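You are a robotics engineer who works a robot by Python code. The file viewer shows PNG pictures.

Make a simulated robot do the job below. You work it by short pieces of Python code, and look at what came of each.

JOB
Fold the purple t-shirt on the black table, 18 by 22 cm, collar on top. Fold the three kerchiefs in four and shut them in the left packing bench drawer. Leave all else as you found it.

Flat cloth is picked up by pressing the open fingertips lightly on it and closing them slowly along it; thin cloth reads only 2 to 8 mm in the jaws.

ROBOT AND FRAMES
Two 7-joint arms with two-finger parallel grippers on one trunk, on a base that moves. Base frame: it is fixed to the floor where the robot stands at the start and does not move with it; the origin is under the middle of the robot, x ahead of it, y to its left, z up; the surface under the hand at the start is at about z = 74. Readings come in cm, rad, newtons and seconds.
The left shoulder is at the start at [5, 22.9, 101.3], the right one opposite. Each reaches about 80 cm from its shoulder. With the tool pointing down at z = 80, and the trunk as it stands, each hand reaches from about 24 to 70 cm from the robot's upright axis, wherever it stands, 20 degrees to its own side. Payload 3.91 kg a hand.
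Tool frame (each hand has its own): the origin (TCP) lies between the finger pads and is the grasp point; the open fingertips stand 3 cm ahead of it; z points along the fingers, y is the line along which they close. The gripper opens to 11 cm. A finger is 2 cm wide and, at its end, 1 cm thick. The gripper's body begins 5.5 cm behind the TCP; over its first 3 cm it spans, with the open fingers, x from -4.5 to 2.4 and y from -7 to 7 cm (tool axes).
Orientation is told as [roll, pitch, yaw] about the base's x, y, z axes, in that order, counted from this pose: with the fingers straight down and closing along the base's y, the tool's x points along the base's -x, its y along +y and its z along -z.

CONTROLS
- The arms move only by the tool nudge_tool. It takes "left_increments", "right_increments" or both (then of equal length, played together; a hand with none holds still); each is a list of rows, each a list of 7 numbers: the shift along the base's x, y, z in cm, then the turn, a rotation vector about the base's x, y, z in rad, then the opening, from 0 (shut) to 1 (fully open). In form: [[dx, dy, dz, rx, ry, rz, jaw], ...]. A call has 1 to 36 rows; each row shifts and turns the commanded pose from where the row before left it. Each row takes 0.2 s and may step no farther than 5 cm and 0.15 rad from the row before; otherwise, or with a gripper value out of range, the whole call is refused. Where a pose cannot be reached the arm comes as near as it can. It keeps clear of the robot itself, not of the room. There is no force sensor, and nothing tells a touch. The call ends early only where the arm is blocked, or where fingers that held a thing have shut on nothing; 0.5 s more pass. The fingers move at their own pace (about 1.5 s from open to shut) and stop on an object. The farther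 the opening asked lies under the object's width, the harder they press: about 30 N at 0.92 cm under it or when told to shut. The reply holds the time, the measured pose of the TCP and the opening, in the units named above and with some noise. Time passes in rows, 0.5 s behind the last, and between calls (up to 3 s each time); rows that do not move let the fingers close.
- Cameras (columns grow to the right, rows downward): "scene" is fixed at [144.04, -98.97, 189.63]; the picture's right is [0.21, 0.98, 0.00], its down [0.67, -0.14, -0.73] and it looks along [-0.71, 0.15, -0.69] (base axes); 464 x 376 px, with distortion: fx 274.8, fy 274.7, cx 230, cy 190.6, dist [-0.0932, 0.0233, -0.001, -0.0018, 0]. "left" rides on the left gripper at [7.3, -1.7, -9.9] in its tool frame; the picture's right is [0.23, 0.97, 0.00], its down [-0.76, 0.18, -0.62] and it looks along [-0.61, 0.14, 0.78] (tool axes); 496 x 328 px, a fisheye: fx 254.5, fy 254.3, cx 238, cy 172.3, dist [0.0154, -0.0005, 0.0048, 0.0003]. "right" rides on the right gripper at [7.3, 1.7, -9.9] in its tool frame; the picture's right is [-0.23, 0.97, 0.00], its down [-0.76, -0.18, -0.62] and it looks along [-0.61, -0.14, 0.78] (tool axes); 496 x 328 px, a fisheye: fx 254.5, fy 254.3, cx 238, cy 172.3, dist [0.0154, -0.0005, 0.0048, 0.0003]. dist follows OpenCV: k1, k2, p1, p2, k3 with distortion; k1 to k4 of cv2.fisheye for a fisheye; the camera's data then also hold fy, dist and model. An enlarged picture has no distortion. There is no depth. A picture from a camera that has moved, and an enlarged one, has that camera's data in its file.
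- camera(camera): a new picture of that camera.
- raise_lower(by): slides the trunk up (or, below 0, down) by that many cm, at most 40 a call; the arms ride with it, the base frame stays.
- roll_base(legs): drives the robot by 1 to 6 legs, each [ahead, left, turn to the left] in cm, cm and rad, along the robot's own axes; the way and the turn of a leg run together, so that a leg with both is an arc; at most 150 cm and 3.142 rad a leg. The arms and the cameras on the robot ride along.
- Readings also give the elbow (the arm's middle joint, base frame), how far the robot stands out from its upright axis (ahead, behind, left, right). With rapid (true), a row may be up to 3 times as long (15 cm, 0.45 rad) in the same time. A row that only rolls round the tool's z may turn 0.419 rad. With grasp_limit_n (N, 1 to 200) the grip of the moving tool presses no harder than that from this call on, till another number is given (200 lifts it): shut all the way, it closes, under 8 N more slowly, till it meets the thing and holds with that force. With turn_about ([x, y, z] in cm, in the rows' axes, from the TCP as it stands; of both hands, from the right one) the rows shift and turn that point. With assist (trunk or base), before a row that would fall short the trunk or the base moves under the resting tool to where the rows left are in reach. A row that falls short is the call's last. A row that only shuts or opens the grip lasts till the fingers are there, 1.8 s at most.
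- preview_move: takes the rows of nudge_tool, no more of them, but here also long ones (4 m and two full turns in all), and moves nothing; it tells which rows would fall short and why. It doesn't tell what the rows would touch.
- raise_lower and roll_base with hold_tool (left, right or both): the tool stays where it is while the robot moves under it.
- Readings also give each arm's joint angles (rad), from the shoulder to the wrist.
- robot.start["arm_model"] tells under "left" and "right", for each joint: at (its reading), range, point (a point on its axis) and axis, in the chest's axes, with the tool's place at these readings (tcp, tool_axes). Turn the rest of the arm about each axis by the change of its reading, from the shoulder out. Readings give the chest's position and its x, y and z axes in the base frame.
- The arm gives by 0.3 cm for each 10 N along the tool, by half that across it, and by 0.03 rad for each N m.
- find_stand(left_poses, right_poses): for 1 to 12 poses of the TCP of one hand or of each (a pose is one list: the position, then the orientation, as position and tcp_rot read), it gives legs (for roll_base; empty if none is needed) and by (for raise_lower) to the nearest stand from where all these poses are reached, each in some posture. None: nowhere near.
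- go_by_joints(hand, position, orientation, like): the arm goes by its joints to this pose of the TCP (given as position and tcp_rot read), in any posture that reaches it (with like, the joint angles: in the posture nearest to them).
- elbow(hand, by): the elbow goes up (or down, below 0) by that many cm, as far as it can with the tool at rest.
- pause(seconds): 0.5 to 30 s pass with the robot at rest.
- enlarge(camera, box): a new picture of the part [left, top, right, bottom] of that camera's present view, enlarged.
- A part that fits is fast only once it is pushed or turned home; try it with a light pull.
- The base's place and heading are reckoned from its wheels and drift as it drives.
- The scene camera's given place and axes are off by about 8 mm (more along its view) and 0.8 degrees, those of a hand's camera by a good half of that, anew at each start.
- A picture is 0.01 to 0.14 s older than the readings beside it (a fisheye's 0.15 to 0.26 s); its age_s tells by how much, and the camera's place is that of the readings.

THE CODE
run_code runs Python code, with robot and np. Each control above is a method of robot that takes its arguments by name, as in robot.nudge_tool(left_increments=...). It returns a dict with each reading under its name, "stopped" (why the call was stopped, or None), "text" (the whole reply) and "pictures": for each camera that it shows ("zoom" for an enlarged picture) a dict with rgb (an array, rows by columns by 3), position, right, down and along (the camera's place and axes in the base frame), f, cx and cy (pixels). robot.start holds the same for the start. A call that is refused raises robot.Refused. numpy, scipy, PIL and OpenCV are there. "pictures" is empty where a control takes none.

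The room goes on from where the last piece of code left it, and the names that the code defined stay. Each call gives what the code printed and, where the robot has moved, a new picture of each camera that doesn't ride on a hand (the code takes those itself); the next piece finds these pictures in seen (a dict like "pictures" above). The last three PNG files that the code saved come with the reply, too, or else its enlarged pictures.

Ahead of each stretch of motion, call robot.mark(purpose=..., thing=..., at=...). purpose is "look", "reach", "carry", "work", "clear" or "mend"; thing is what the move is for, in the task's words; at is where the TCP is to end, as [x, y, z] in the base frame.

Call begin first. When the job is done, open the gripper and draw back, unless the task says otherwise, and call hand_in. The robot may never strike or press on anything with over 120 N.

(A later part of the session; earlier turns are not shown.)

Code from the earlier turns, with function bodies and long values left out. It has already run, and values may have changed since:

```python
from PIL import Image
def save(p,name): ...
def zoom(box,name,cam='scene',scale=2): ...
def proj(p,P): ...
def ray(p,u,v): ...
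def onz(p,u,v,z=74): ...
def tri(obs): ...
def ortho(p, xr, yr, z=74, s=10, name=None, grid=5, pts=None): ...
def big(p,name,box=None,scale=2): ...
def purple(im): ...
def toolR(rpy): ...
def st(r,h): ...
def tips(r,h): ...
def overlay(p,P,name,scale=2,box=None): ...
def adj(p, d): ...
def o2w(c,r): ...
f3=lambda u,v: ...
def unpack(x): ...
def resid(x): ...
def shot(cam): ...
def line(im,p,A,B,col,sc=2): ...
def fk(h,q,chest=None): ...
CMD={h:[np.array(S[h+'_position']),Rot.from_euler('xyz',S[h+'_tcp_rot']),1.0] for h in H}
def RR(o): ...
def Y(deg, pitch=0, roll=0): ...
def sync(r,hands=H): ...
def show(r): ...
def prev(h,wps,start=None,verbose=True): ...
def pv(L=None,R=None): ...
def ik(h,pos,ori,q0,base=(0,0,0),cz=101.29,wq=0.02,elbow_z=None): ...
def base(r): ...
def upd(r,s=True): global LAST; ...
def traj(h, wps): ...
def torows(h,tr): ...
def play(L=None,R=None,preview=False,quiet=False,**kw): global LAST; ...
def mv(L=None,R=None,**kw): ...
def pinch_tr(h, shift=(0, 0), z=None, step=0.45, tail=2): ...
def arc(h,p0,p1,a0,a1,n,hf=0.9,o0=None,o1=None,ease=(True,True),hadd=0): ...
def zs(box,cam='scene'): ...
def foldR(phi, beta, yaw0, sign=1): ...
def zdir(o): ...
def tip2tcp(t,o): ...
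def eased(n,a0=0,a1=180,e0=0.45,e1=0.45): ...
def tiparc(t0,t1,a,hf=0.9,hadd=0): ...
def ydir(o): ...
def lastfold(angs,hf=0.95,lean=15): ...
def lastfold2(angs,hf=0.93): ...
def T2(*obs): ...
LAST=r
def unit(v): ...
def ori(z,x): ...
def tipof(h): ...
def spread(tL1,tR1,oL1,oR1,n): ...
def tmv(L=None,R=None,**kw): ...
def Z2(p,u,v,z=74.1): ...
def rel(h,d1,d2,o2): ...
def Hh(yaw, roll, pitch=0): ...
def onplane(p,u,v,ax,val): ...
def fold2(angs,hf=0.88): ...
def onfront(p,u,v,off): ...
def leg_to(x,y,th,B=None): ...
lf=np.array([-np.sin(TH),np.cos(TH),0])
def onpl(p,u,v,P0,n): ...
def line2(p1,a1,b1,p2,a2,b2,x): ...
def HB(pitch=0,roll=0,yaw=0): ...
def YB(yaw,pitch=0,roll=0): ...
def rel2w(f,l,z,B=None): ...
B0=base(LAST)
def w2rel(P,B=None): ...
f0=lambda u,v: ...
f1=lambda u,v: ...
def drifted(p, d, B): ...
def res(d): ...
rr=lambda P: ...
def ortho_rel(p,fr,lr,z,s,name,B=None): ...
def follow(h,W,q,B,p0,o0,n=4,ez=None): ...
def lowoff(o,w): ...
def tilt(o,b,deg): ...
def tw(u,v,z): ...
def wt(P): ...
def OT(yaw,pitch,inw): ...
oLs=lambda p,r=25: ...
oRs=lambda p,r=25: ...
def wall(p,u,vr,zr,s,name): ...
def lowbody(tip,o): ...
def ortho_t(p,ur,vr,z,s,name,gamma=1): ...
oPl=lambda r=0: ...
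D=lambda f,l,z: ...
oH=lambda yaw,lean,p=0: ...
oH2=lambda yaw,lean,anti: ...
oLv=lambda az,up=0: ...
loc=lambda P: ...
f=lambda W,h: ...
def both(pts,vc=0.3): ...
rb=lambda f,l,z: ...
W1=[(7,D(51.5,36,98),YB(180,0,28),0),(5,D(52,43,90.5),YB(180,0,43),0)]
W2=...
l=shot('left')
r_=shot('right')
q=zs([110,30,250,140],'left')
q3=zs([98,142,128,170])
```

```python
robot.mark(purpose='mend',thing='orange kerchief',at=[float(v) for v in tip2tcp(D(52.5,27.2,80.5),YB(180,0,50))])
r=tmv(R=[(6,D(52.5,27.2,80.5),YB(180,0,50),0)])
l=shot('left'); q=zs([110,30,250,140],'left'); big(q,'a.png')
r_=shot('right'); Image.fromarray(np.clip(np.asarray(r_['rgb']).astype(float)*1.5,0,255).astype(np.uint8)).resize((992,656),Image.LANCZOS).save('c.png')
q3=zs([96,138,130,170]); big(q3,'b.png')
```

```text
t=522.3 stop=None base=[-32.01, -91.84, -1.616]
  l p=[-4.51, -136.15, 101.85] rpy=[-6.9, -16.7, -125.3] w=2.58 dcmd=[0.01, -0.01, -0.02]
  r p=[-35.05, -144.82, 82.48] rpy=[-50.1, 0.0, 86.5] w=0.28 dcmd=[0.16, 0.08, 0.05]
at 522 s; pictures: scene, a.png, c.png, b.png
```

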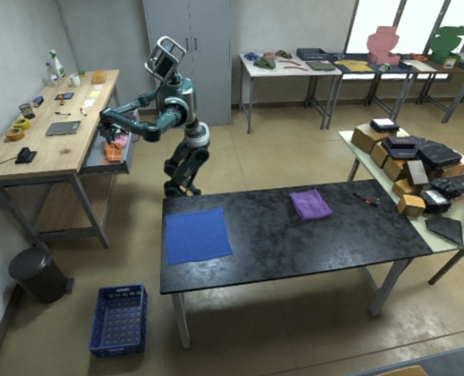

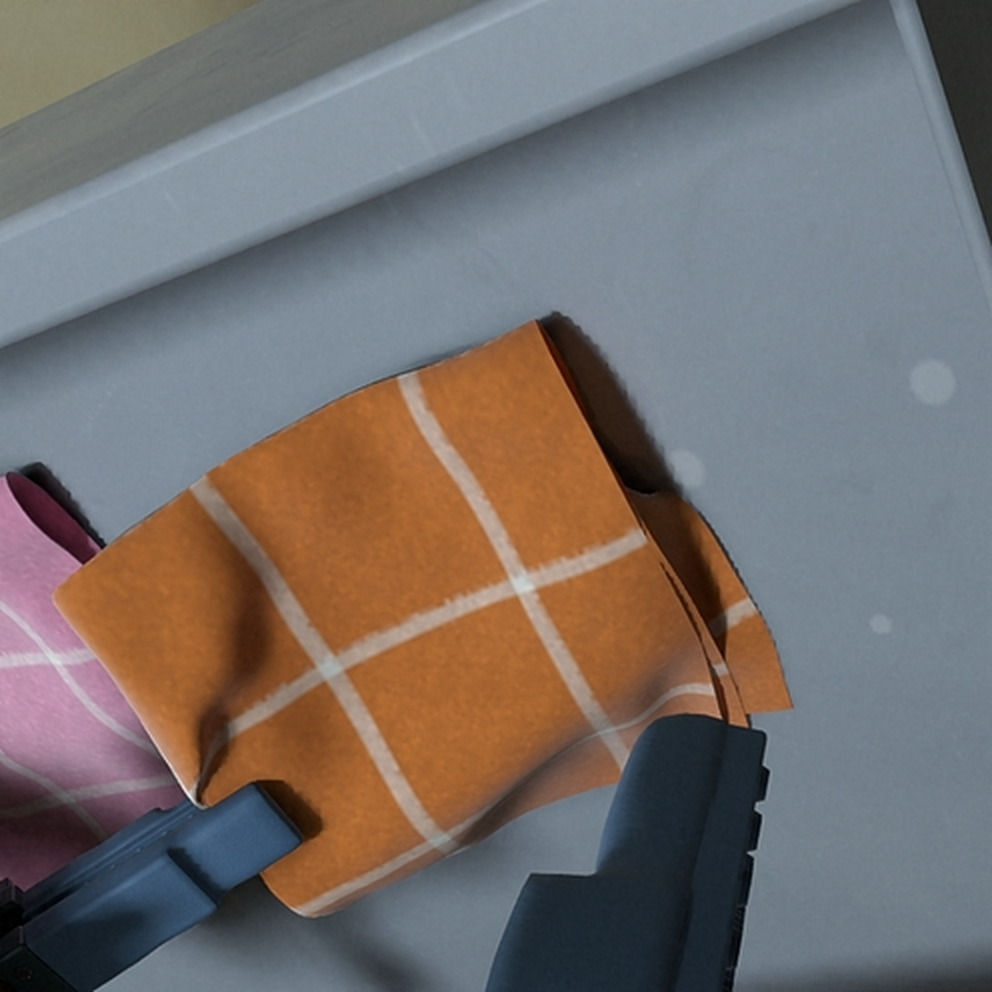

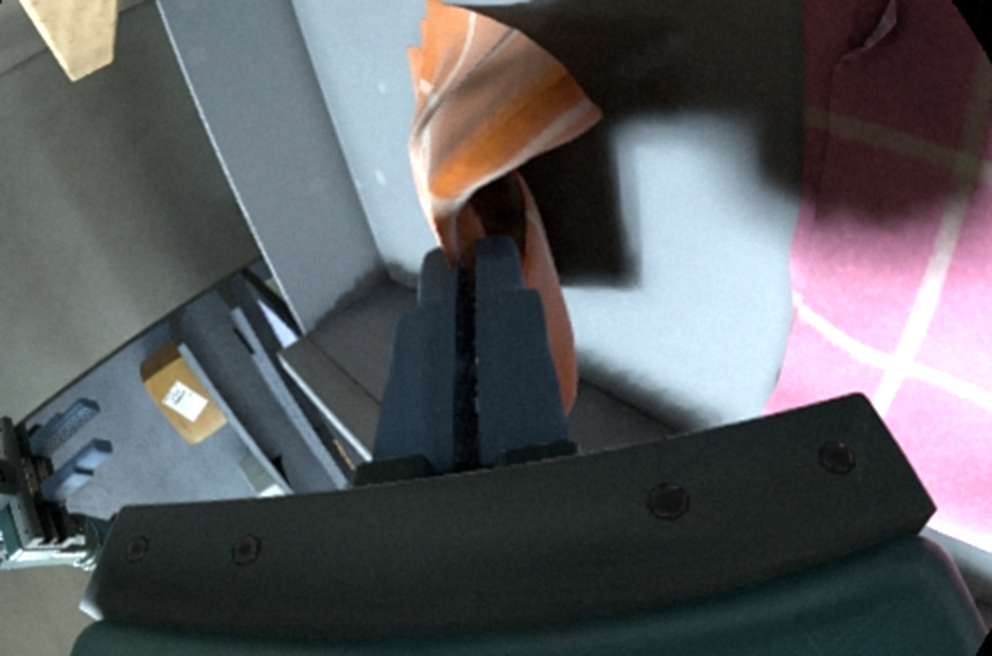

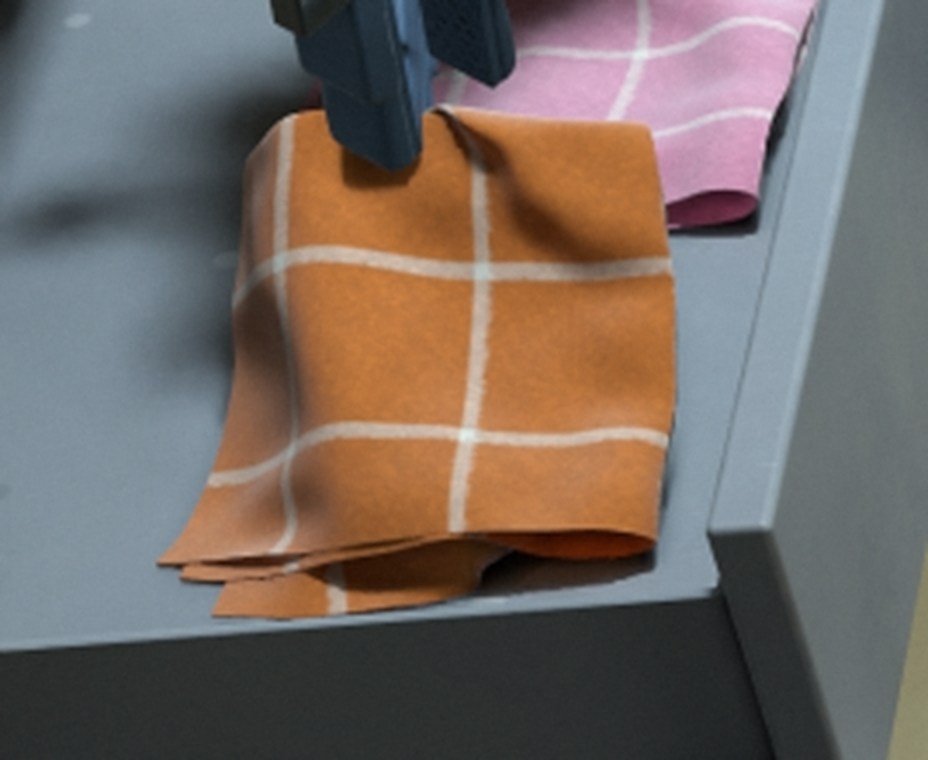

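```python
def at_pose(p,h,tip,ori):
    P0,R0=CMD[h][0],CMD[h][1]; dR=ori*R0.inv(); q=dict(p); P1=tip2tcp(tip,ori)
    q['position']=P1+dR.apply(np.array(p['position'])-P0)
    for k in ('right','down','along'): q[k]=dR.apply(np.array(p[k]))
    return q
pa=at_pose(r_,'right',D(52,43,90.5),YB(180,0,43))
for name,(u,v) in dict(corner=(772,165),ear=(750,125),mid=(630,95),far=(682,13)).items():
    print(name,[np.round(w2rel(onz(pa,u/2,v/2,z),B0),1).tolist() for z in (75,76,77)])
pb=at_pose(r_,'right',D(48.1,21.3,103.9),YB(180,-3,12))
print([np.round(w2rel(onz(pb,636/2,190/2,z),B0),1).tolist() for z in (88,89,90)])
# wall top
for (u,v) in [(470,15),(510,130),(550,230)]:
    print('wall inner top',np.round(w2rel(onz(l,u/2,v/2,82),B0),1))
for (u,v) in [(500,0),(545,110),(580,220)]:
    print('wall outer',np.round(w2rel(onz(l,u/2,v/2,82),B0),1))
q=zs([215,0,345,130],'left'); big(q,'a.png')
q3=zs([70,140,150,200]); big(q3,'b.png')
```

```text
corner [[49.8, 38.9, 75.0], [50.2, 38.7, 76.0], [50.6, 38.5, 77.0]]
ear [[51.6, 40.1, 75.0], [51.9, 39.8, 76.0], [52.2, 39.5, 77.0]]
mid [[52.6, 46.3, 75.0], [52.9, 45.8, 76.0], [53.1, 45.2, 77.0]]
far [[56.8, 43.0, 75.0], [56.9, 42.6, 76.0], [56.9, 42.2, 77.0]]
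[[43.7, 16.4, 88.0], [44.1, 16.4, 89.0], [44.5, 16.5, 90.0]]
wall inner top [40.1 51.6 82. ]
wall inner top [47.3 51.3 82. ]
wall inner top [55.2 51.4 82. ]
wall outer [39.8 53.4 82. ]
wall outer [46.5 53.6 82. ]
wall outer [54.7 53.6 82. ]
at 522 s; pictures: a.png, b.png
```

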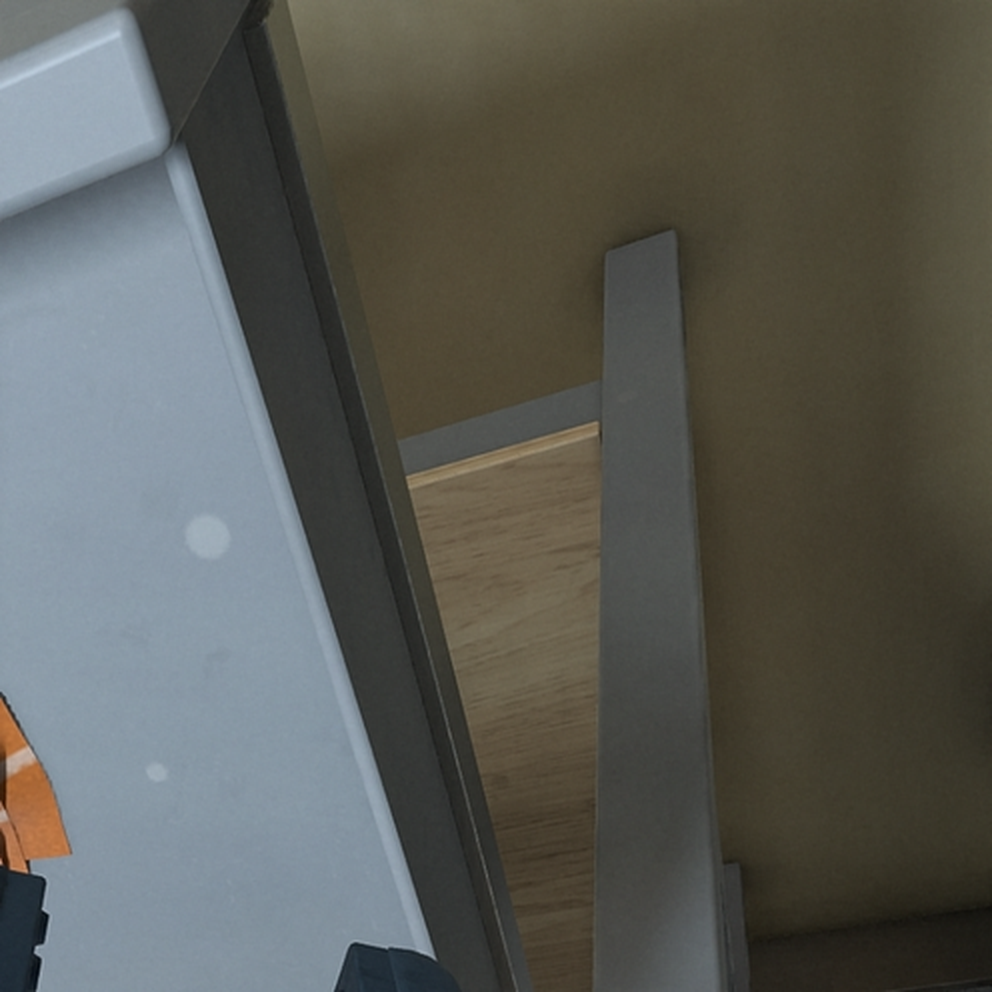

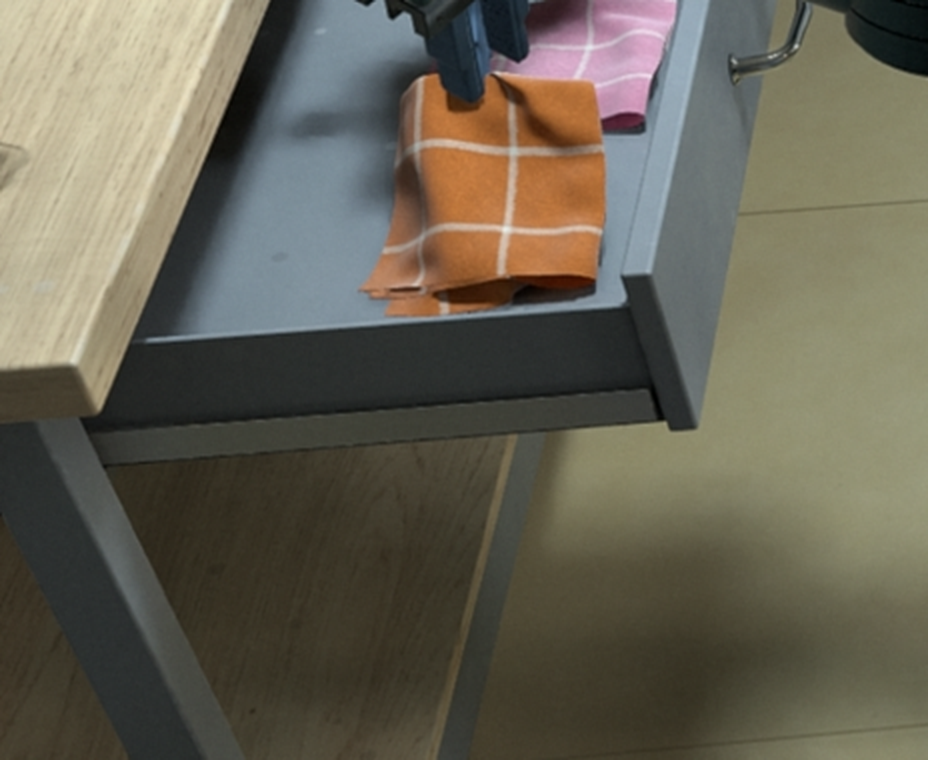

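```python
E1=[(6,D(52,31,93),YB(180,0,40),0),(5,D(52,44,99.5),YB(180,0,35),0),(5,D(52,57.5,98.5),YB(180,0,38),0),(5,D(52,58.5,89),YB(180,0,46),0),(3,D(52,56,85.5),YB(180,0,50),0)]
E2=[(5,D(52,50,84.6),YB(180,0,52),0),(5,D(52,44,81.5),YB(180,0,52),0),(5,D(52,37,77.5),YB(180,0,52),0),(6,D(52,28,74.9),YB(180,0,50),0)]
LE=[(10,D(27,68,100),YB(-60,-10,-20),2.6)]
tmv(L=LE,R=E1,preview=True)
print(LAST['text'])
```

```text
preview: right hand would fall short: row 14, 15, 16 (row 14: joint 2 at its end (1 is at the shoulder); short by 1.6 cm and 0.0 rad; the last pose is in reach with the trunk moved by -5.0 cm; with assist the robot looks for a place from which the rows are in reach)
left 24 rows; max step 2.79 cm 0.044 rad
right 24 rows; max step 3.45 cm 0.029 rad
time: 522.3
left_position: [-4.51, -136.15, 101.85]
left_tcp_rot: [-0.12, -0.292, -2.187]
left_grip_width: 2.58
left_joint angles: [2.077, 1.232, -1.883, 1.946, 1.869, -1.363, 0.103]
left_elbow: [19.21, -109.68, 116.7]
right_position: [-35.05, -144.82, 82.48]
right_tcp_rot: [-0.874, 0.0, 1.51]
right_grip_width: 0.28
right_joint angles: [0.941, 0.415, -1.054, 1.276, 1.686, -1.061, -2.611]
right_elbow: [-66.6, -119.2, 95.0]
right joints allow a turn about the tool's z of: [6.109, -0.349]
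trunk travel left (down, up): [-33.4, 16.9]
robot x, y, heading: [-32.01, -91.84, -1.616]
stands out: [63.0, 30.0, 58.0, 42.0]
chest position: [-31.59, -91.61, 111.32]
chest axes: [[-0.0432, -0.9991, 0.0], [0.9991, -0.0432, -0.0001], [0.0001, 0.0, 1.0]]
at 522 s; pictures: scene
```

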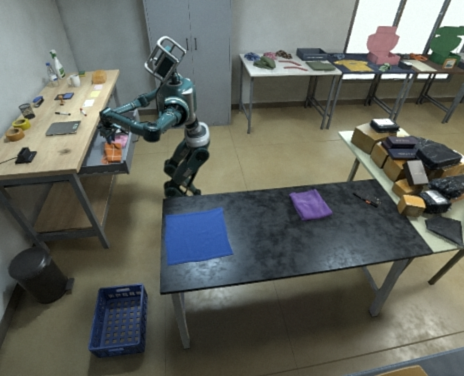

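```python
for ro in (52,58,62):
    E1=[(6,D(52,31,93),YB(180,0,50),0),(5,D(52,44,99),YB(180,0,ro),0),(5,D(52,57.5,97.5),YB(180,0,ro),0),(5,D(52,58.5,89.5),YB(180,0,ro),0),(3,D(52,56,86),YB(180,0,ro),0)]
    tmv(L=LE,R=E1,preview=True)
```

```text
preview: right hand would fall short: row 16, 17, 19, 21 (row 16: joint 2 at its end (1 is at the shoulder); short by 0.7 cm and 0.0 rad; the last pose is in reach with the trunk moved by -5.0 cm; with assist the robot looks for a place from which the rows are in reach)
left 24 rows; max step 2.79 cm 0.044 rad
right 24 rows; max step 3.45 cm 0.007 rad
preview: right hand would fall short: row 19, 21 (row 19: joint 2 at its end (1 is at the shoulder); short by 2.0 cm and 0.0 rad; another posture of the arm reaches the last pose; with assist the robot looks for a place from which the rows are in reach)
left 24 rows; max step 2.79 cm 0.044 rad
right 24 rows; max step 3.45 cm 0.028 rad
preview: right hand would fall short: row 20 (row 20: joint 2 at its end (1 is at the shoulder); short by 1.0 cm and 0.0 rad; another posture of the arm reaches the last pose; with assist the robot looks for a place from which the rows are in reach)
left 24 rows; max step 2.79 cm 0.044 rad
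right 24 rows; max step 3.44 cm 0.042 rad
at 522 s; pictures: scene
```

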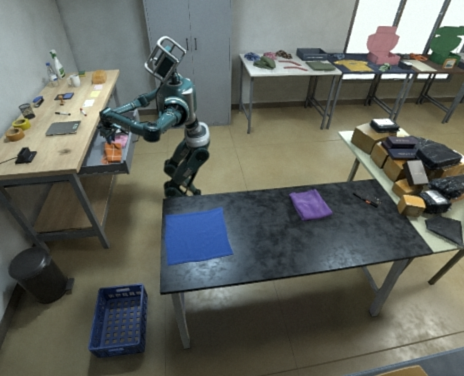

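```python
E0=[(6,D(52,32,92.5),YB(180,0,44),0),(7,D(51.8,48.5,99),YB(180,0,44),0)]
LE=[(10,D(36,63,100),YB(-60,-8,-22),2.6)]
rr=tmv(L=LE,R=E0,preview=True)
if 'short' not in rr['text']:
    robot.mark(purpose='mend',thing='orange kerchief',at=[float(v) for v in tip2tcp(D(52,28,74.9),YB(180,0,50))])
    r=tmv(L=LE,R=E0)
    B=base(LAST); t=B[:2]+10*lf[:2]
    r=robot.roll_base(legs=[leg_to(t[0],t[1],B[2])]); upd(r)
    print(np.round(w2rel(tipof('right'),B0),1))
    l=shot('left'); big(l,'a.png')
    r_=shot('right'); Image.fromarray(np.clip(np.asarray(r_['rgb']).astype(float)*1.3,0,255).astype(np.uint8)).resize((992,656),Image.LANCZOS).save('c.png')
    q3=zs([70,115,150,195]); big(q3,'b.png')
```

```text
preview: every row is in reach
left 13 rows; max step 1.49 cm 0.045 rad
right 13 rows; max step 3.16 cm 0.017 rad
t=525.4 stop=None base=[-32.01, -91.84, -1.616]
  l p=[4.98, -130.3, 102.75] rpy=[-4.6, -22.8, -150.9] w=2.58 dcmd=[0.04, 0.04, -0.0]
  r p=[-13.54, -145.44, 101.16] rpy=[-43.9, 0.0, 86.7] w=0.28 dcmd=[0.15, 0.04, 0.0]
t=527.3 stop=None base=[-21.83, -92.46, -1.612]
  l p=[14.57, -130.91, 102.73] rpy=[-4.6, -22.9, -150.9] w=2.58 dcmd=[0.0, 0.0, 0.0]
  r p=[-3.98, -145.98, 101.13] rpy=[-43.9, 0.0, 86.6] w=0.28 dcmd=[0.0, 0.0, 0.0]
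[51.7 58.2 99. ]
at 529 s; pictures: scene, a.png, c.png, b.png
```

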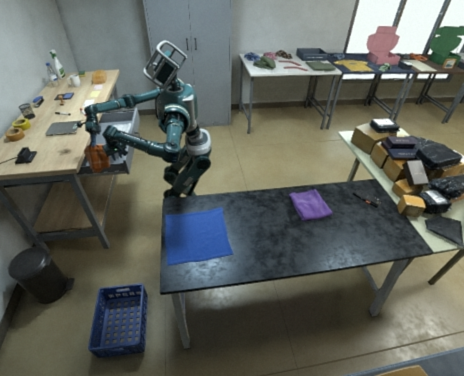

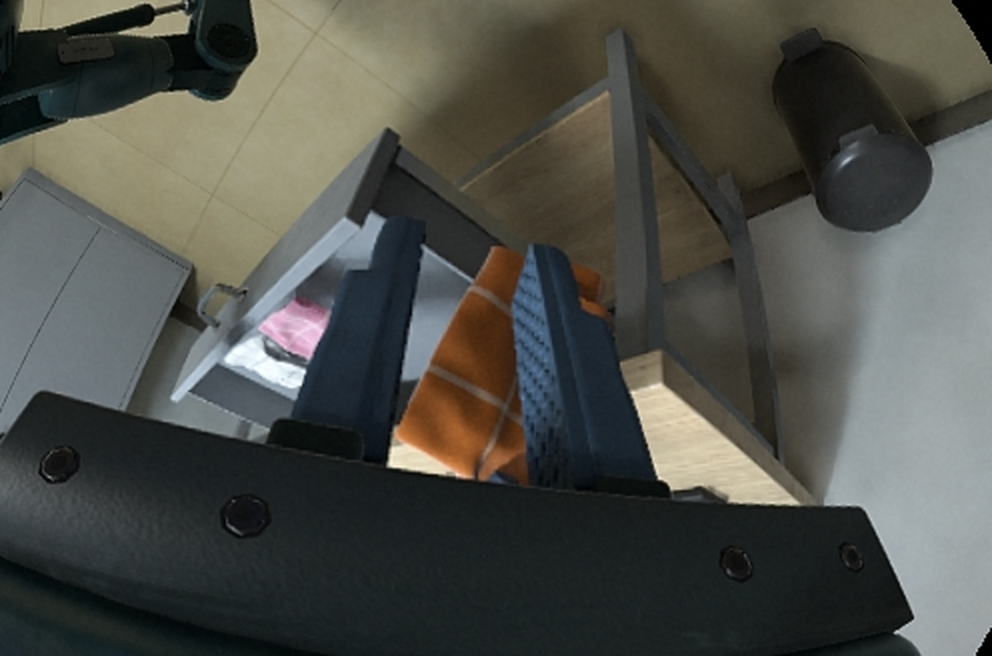

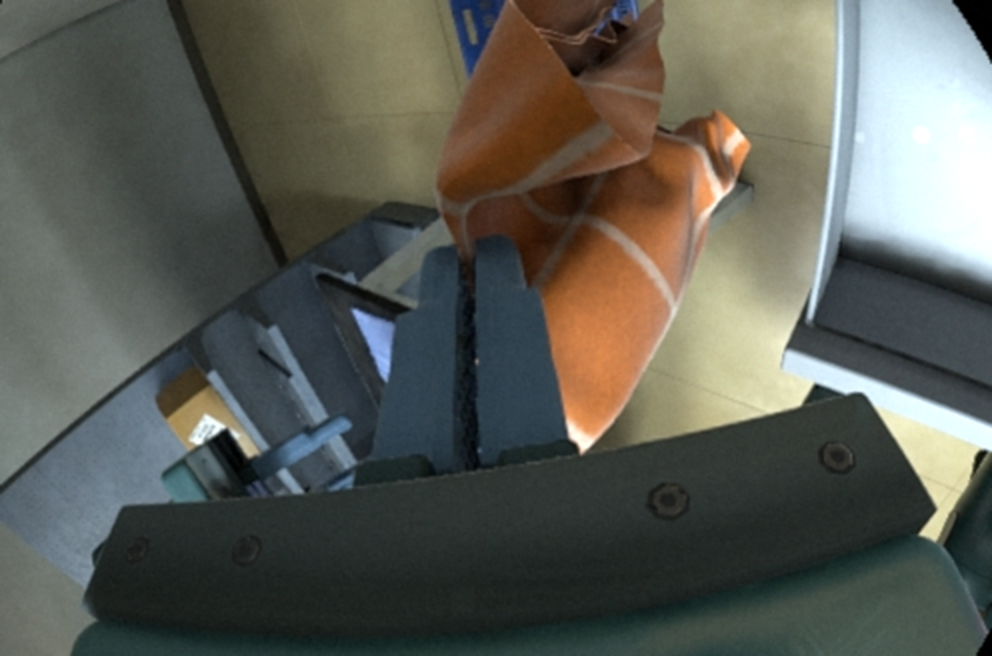

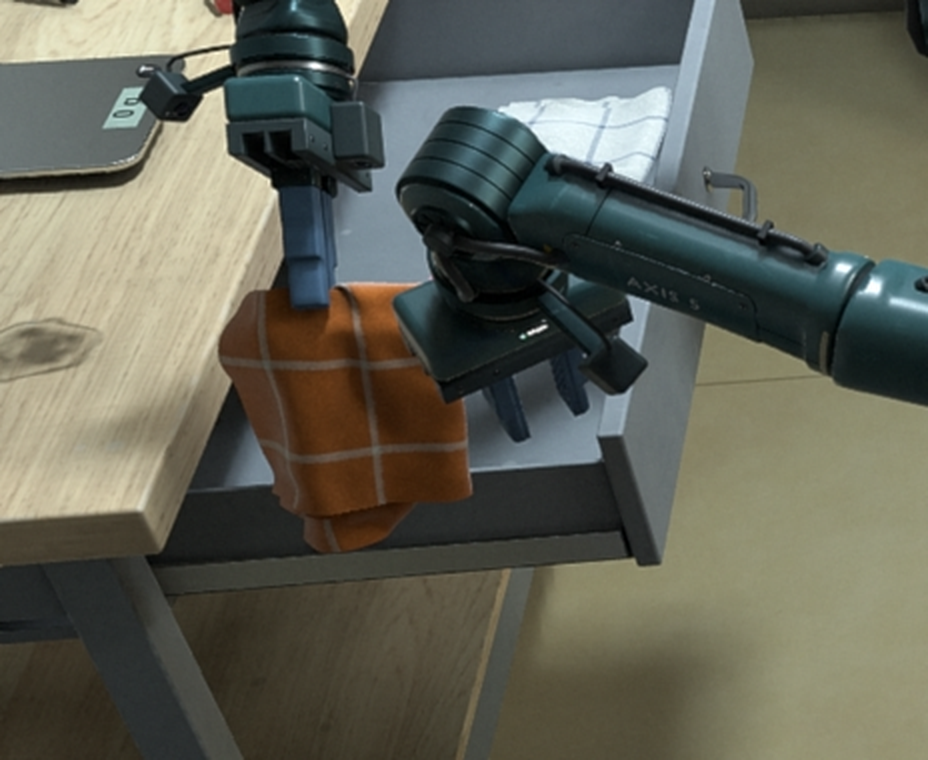

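```python
def bright(q,name,g=1.4,s=2):
    im=Image.fromarray(np.clip(np.asarray(q['rgb']).astype(float)*g,0,255).astype(np.uint8)); im.resize((im.width*s,im.height*s),Image.LANCZOS).save(name)
q=zs([210,0,430,230],'right'); bright(q,'a.png',1.2)
q2=zs([300,30,400,130],'right'); bright(q2,'b.png',1.2)
q3=zs([84,140,116,178]); bright(q3,'c.png',1.4)
for name,(u,v) in dict(corner=(750,147),ear=(715,112),mid=(665,130),far=(660,20)).items():
    print(name,[np.round(w2rel(onz(r_,u/2,v/2,z),B0),1).tolist() for z in (83,84,85.5)])
for (u,v) in [(838,30),(832,170),(808,315)]:
    print('wall outer',np.round(w2rel(onz(r_,u/2,v/2,82),B0),1))
for (u,v) in [(921,134),(861,137)]:
    print('spot',np.round(w2rel(onz(r_,u/2,v/2,72.7),B0),1))
```

```text
corner [[50.2, 55.4, 83.0], [50.5, 55.1, 84.0], [51.1, 54.7, 85.5]]
ear [[51.7, 57.2, 83.0], [52.0, 56.8, 84.0], [52.4, 56.3, 85.5]]
mid [[50.4, 60.0, 83.0], [50.8, 59.5, 84.0], [51.3, 58.8, 85.5]]
far [[56.2, 59.7, 83.0], [56.3, 59.2, 84.0], [56.4, 58.5, 85.5]]
wall outer [56.  51.5 82. ]
wall outer [49.4 51.5 82. ]
wall outer [40.8 51.6 82. ]
spot [49.5 47.1 72.7]
spot [48.5 50.8 72.7]
at 529 s; pictures: a.png, b.png, c.png
```

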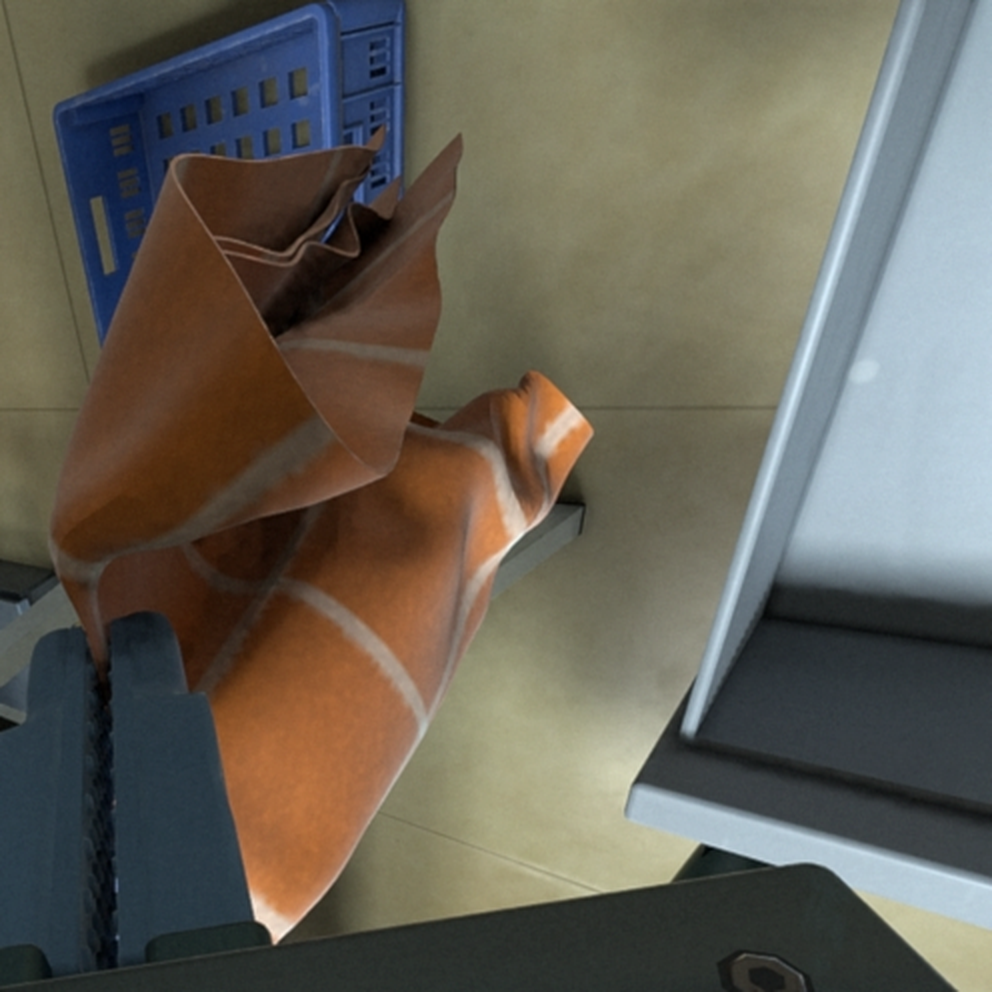

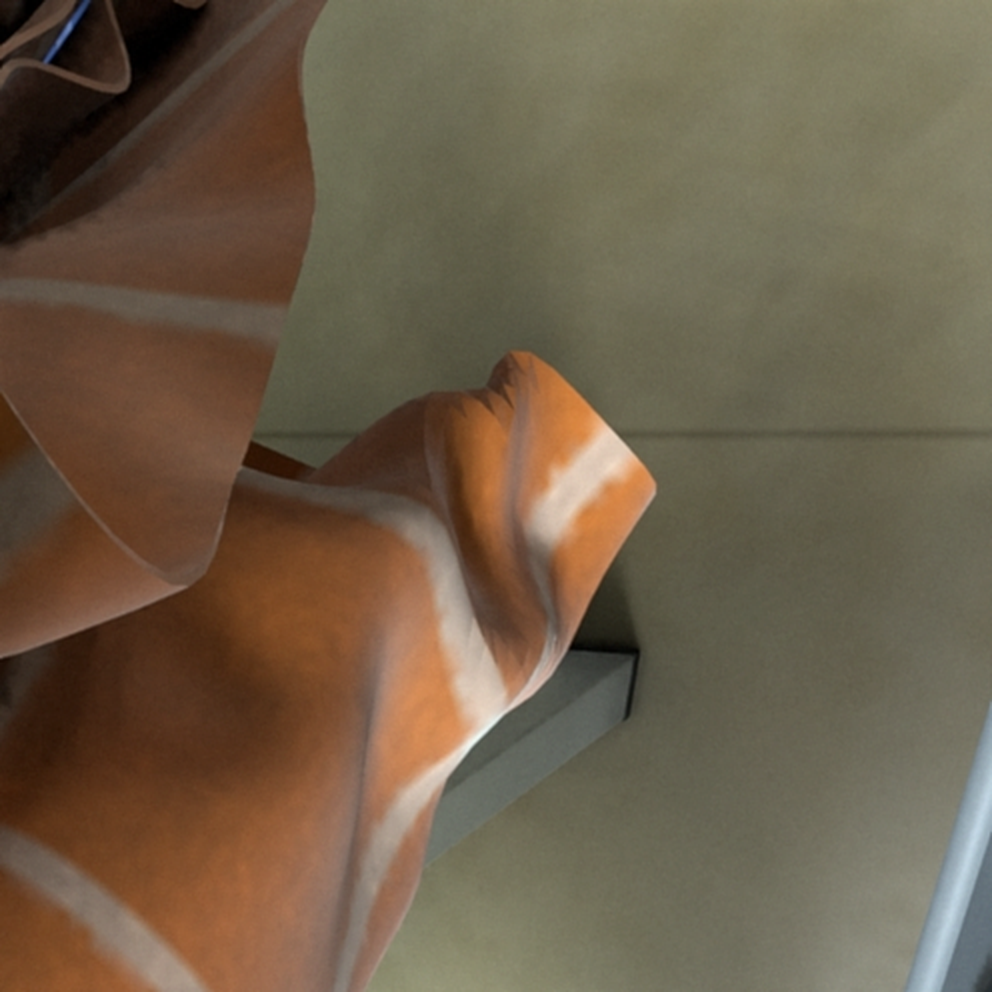

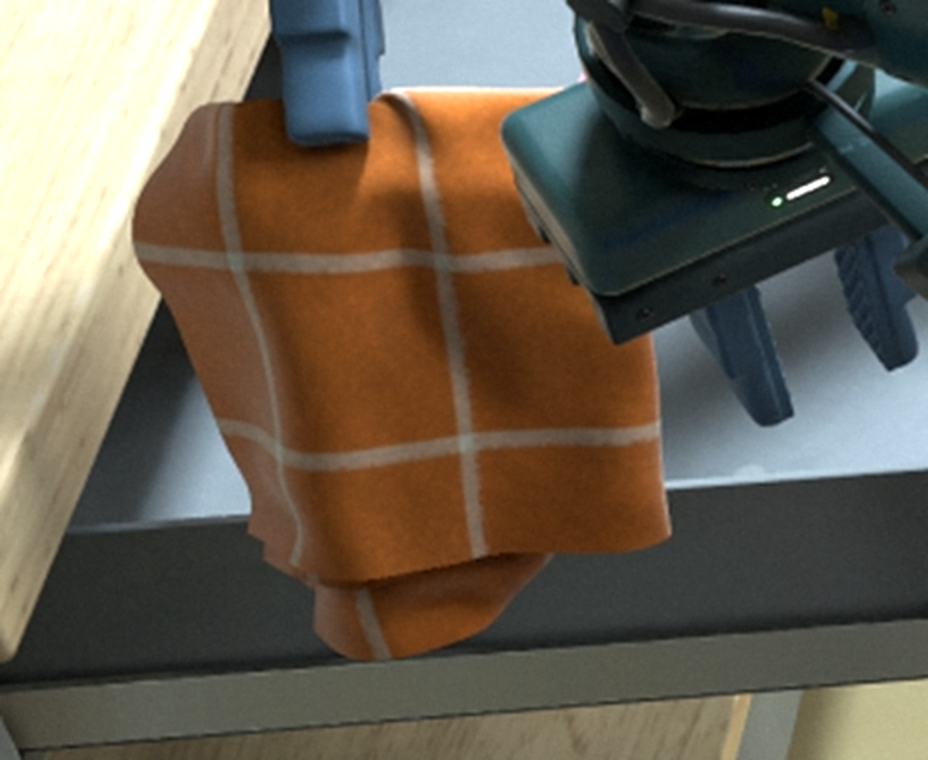

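```python
E1=[(5,D(51.8,58,89),YB(180,0,48),0),(3,D(51.8,55,85.2),YB(180,0,50),0),(4,D(51.8,49.5,84.0),YB(180,0,52),0),(4,D(52,45,81.5),YB(180,0,52),0)]
rr=tmv(R=E1,preview=True)
if 'short' not in rr['text']:
    r=tmv(R=E1)
    l=shot('left'); big(l,'a.png')
    r_=shot('right'); bright(r_,'c.png',1.2)
    q3=zs([76,140,126,190]); bright(q3,'b.png',1.3)
```

```text
preview: every row is in reach
right 16 rows; max step 2.45 cm 0.014 rad
t=533.0 stop=None base=[-21.8, -92.46, -1.612]
  l p=[14.58, -130.92, 102.75] rpy=[-4.6, -22.8, -151.0] w=2.58 dcmd=[0.01, -0.01, 0.02]
  r p=[-17.6, -145.5, 83.34] rpy=[-52.1, 0.0, 86.7] w=0.28 dcmd=[-0.13, -0.04, -0.01]
at 533 s; pictures: scene, a.png, c.png, b.png
```

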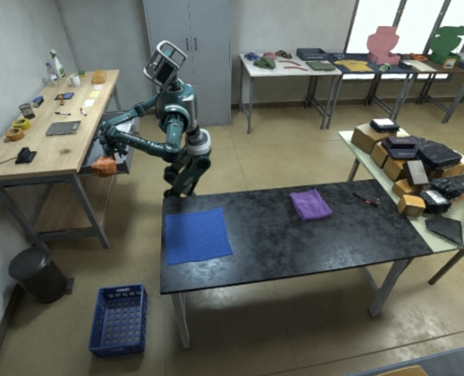

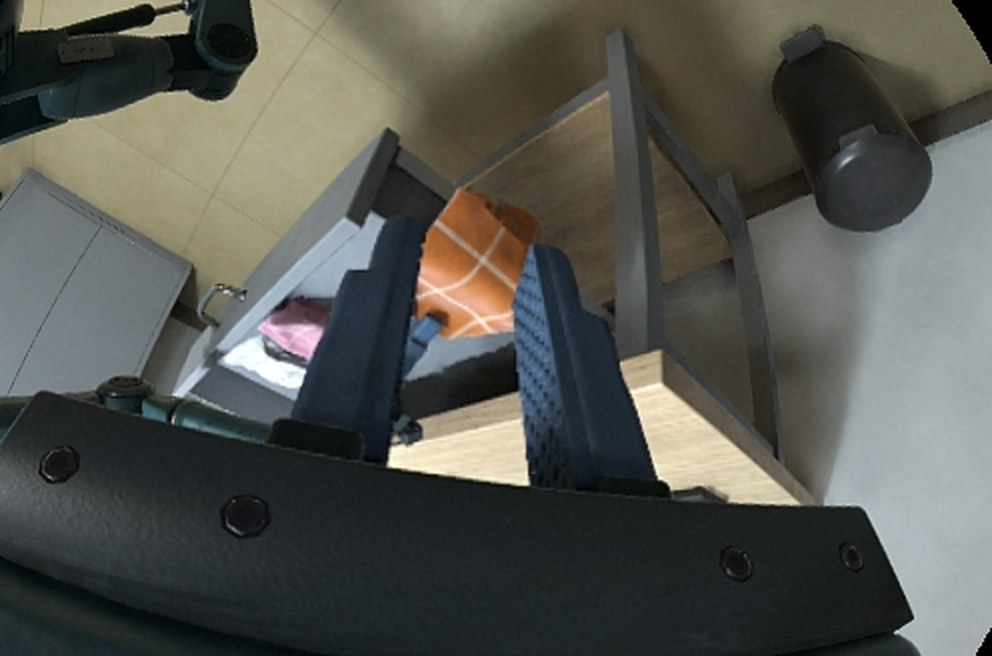

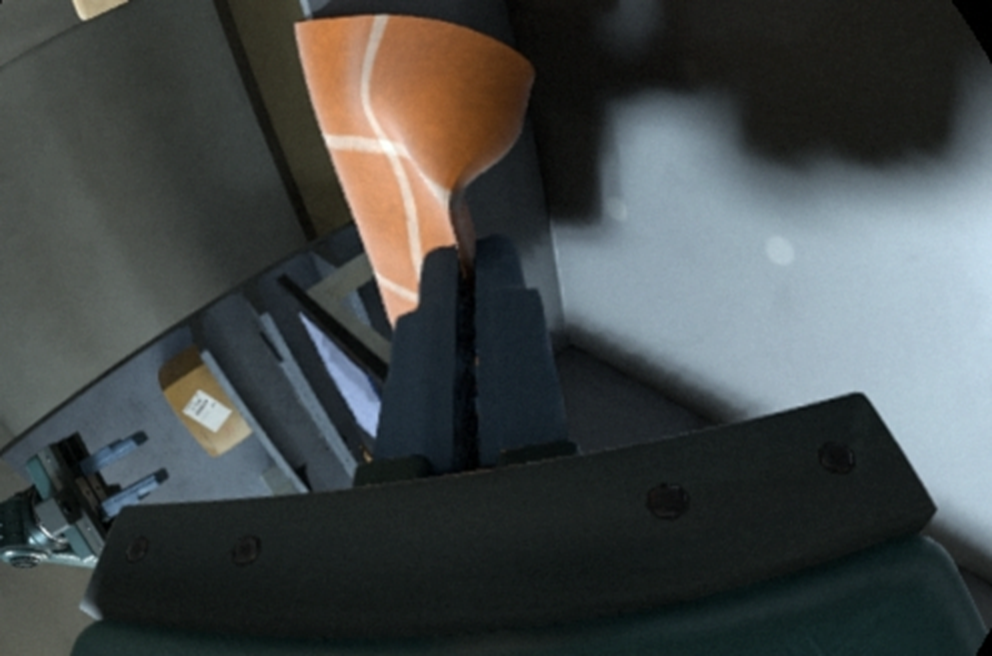

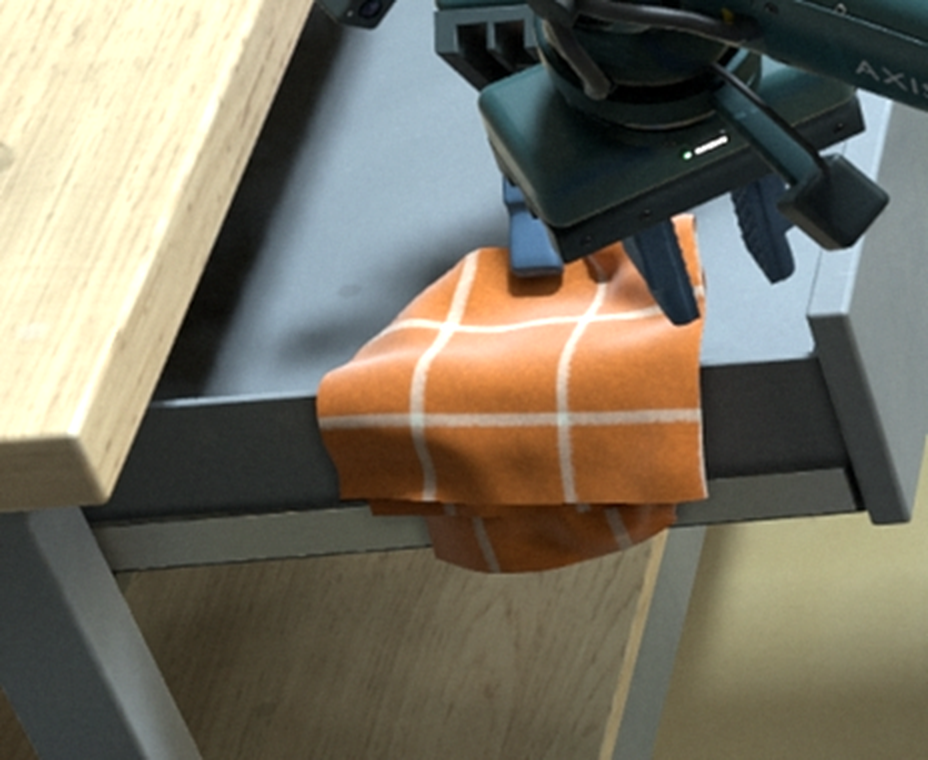

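```python
q=zs([195,80,285,175],'left'); bright(q,'a.png',1.3)
q3=zs([90,155,120,178]); bright(q3,'b.png',1.5)
```

```text
at 533 s; pictures: a.png, b.png
```

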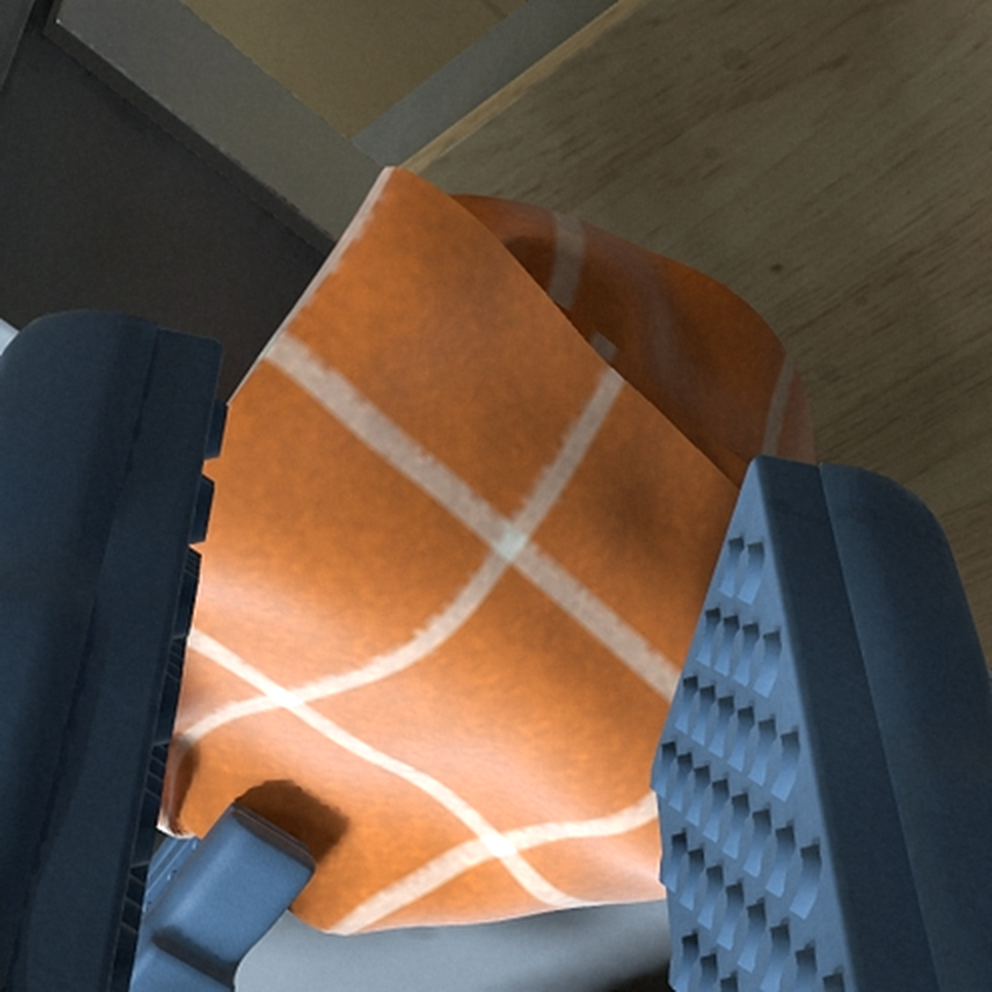

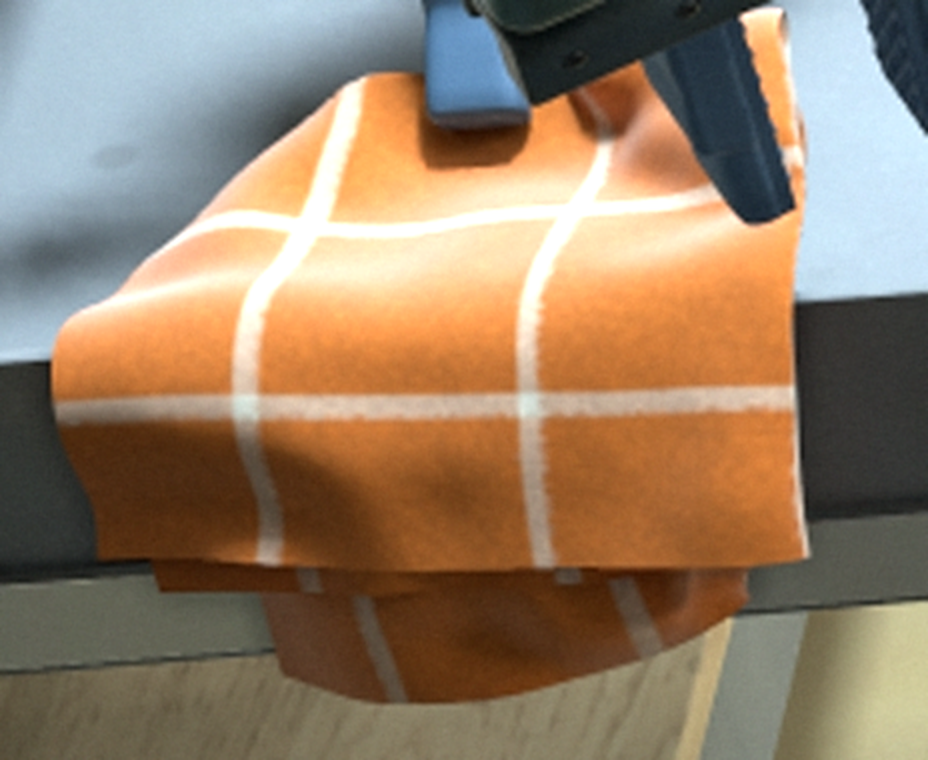

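```python
E2=[(8,D(52.6,38.8,78.8),YB(180,0,52),0)]
r=tmv(R=E2)
q=zs([185,80,275,175],'left'); bright(q,'a.png',1.2)
q3=zs([90,148,124,178]); bright(q3,'b.png',1.3)
r_=shot('right'); bright(r_,'c.png',1.2)
```

```text
t=535.2 stop=None base=[-21.8, -92.46, -1.612]
  l p=[14.58, -130.92, 102.75] rpy=[-4.6, -22.8, -150.9] w=2.58 dcmd=[0.01, -0.01, 0.02]
  r p=[-23.76, -145.73, 80.63] rpy=[-52.1, 0.0, 86.7] w=0.28 dcmd=[-0.06, -0.04, -0.02]
at 536 s; pictures: scene, a.png, b.png, c.png
```

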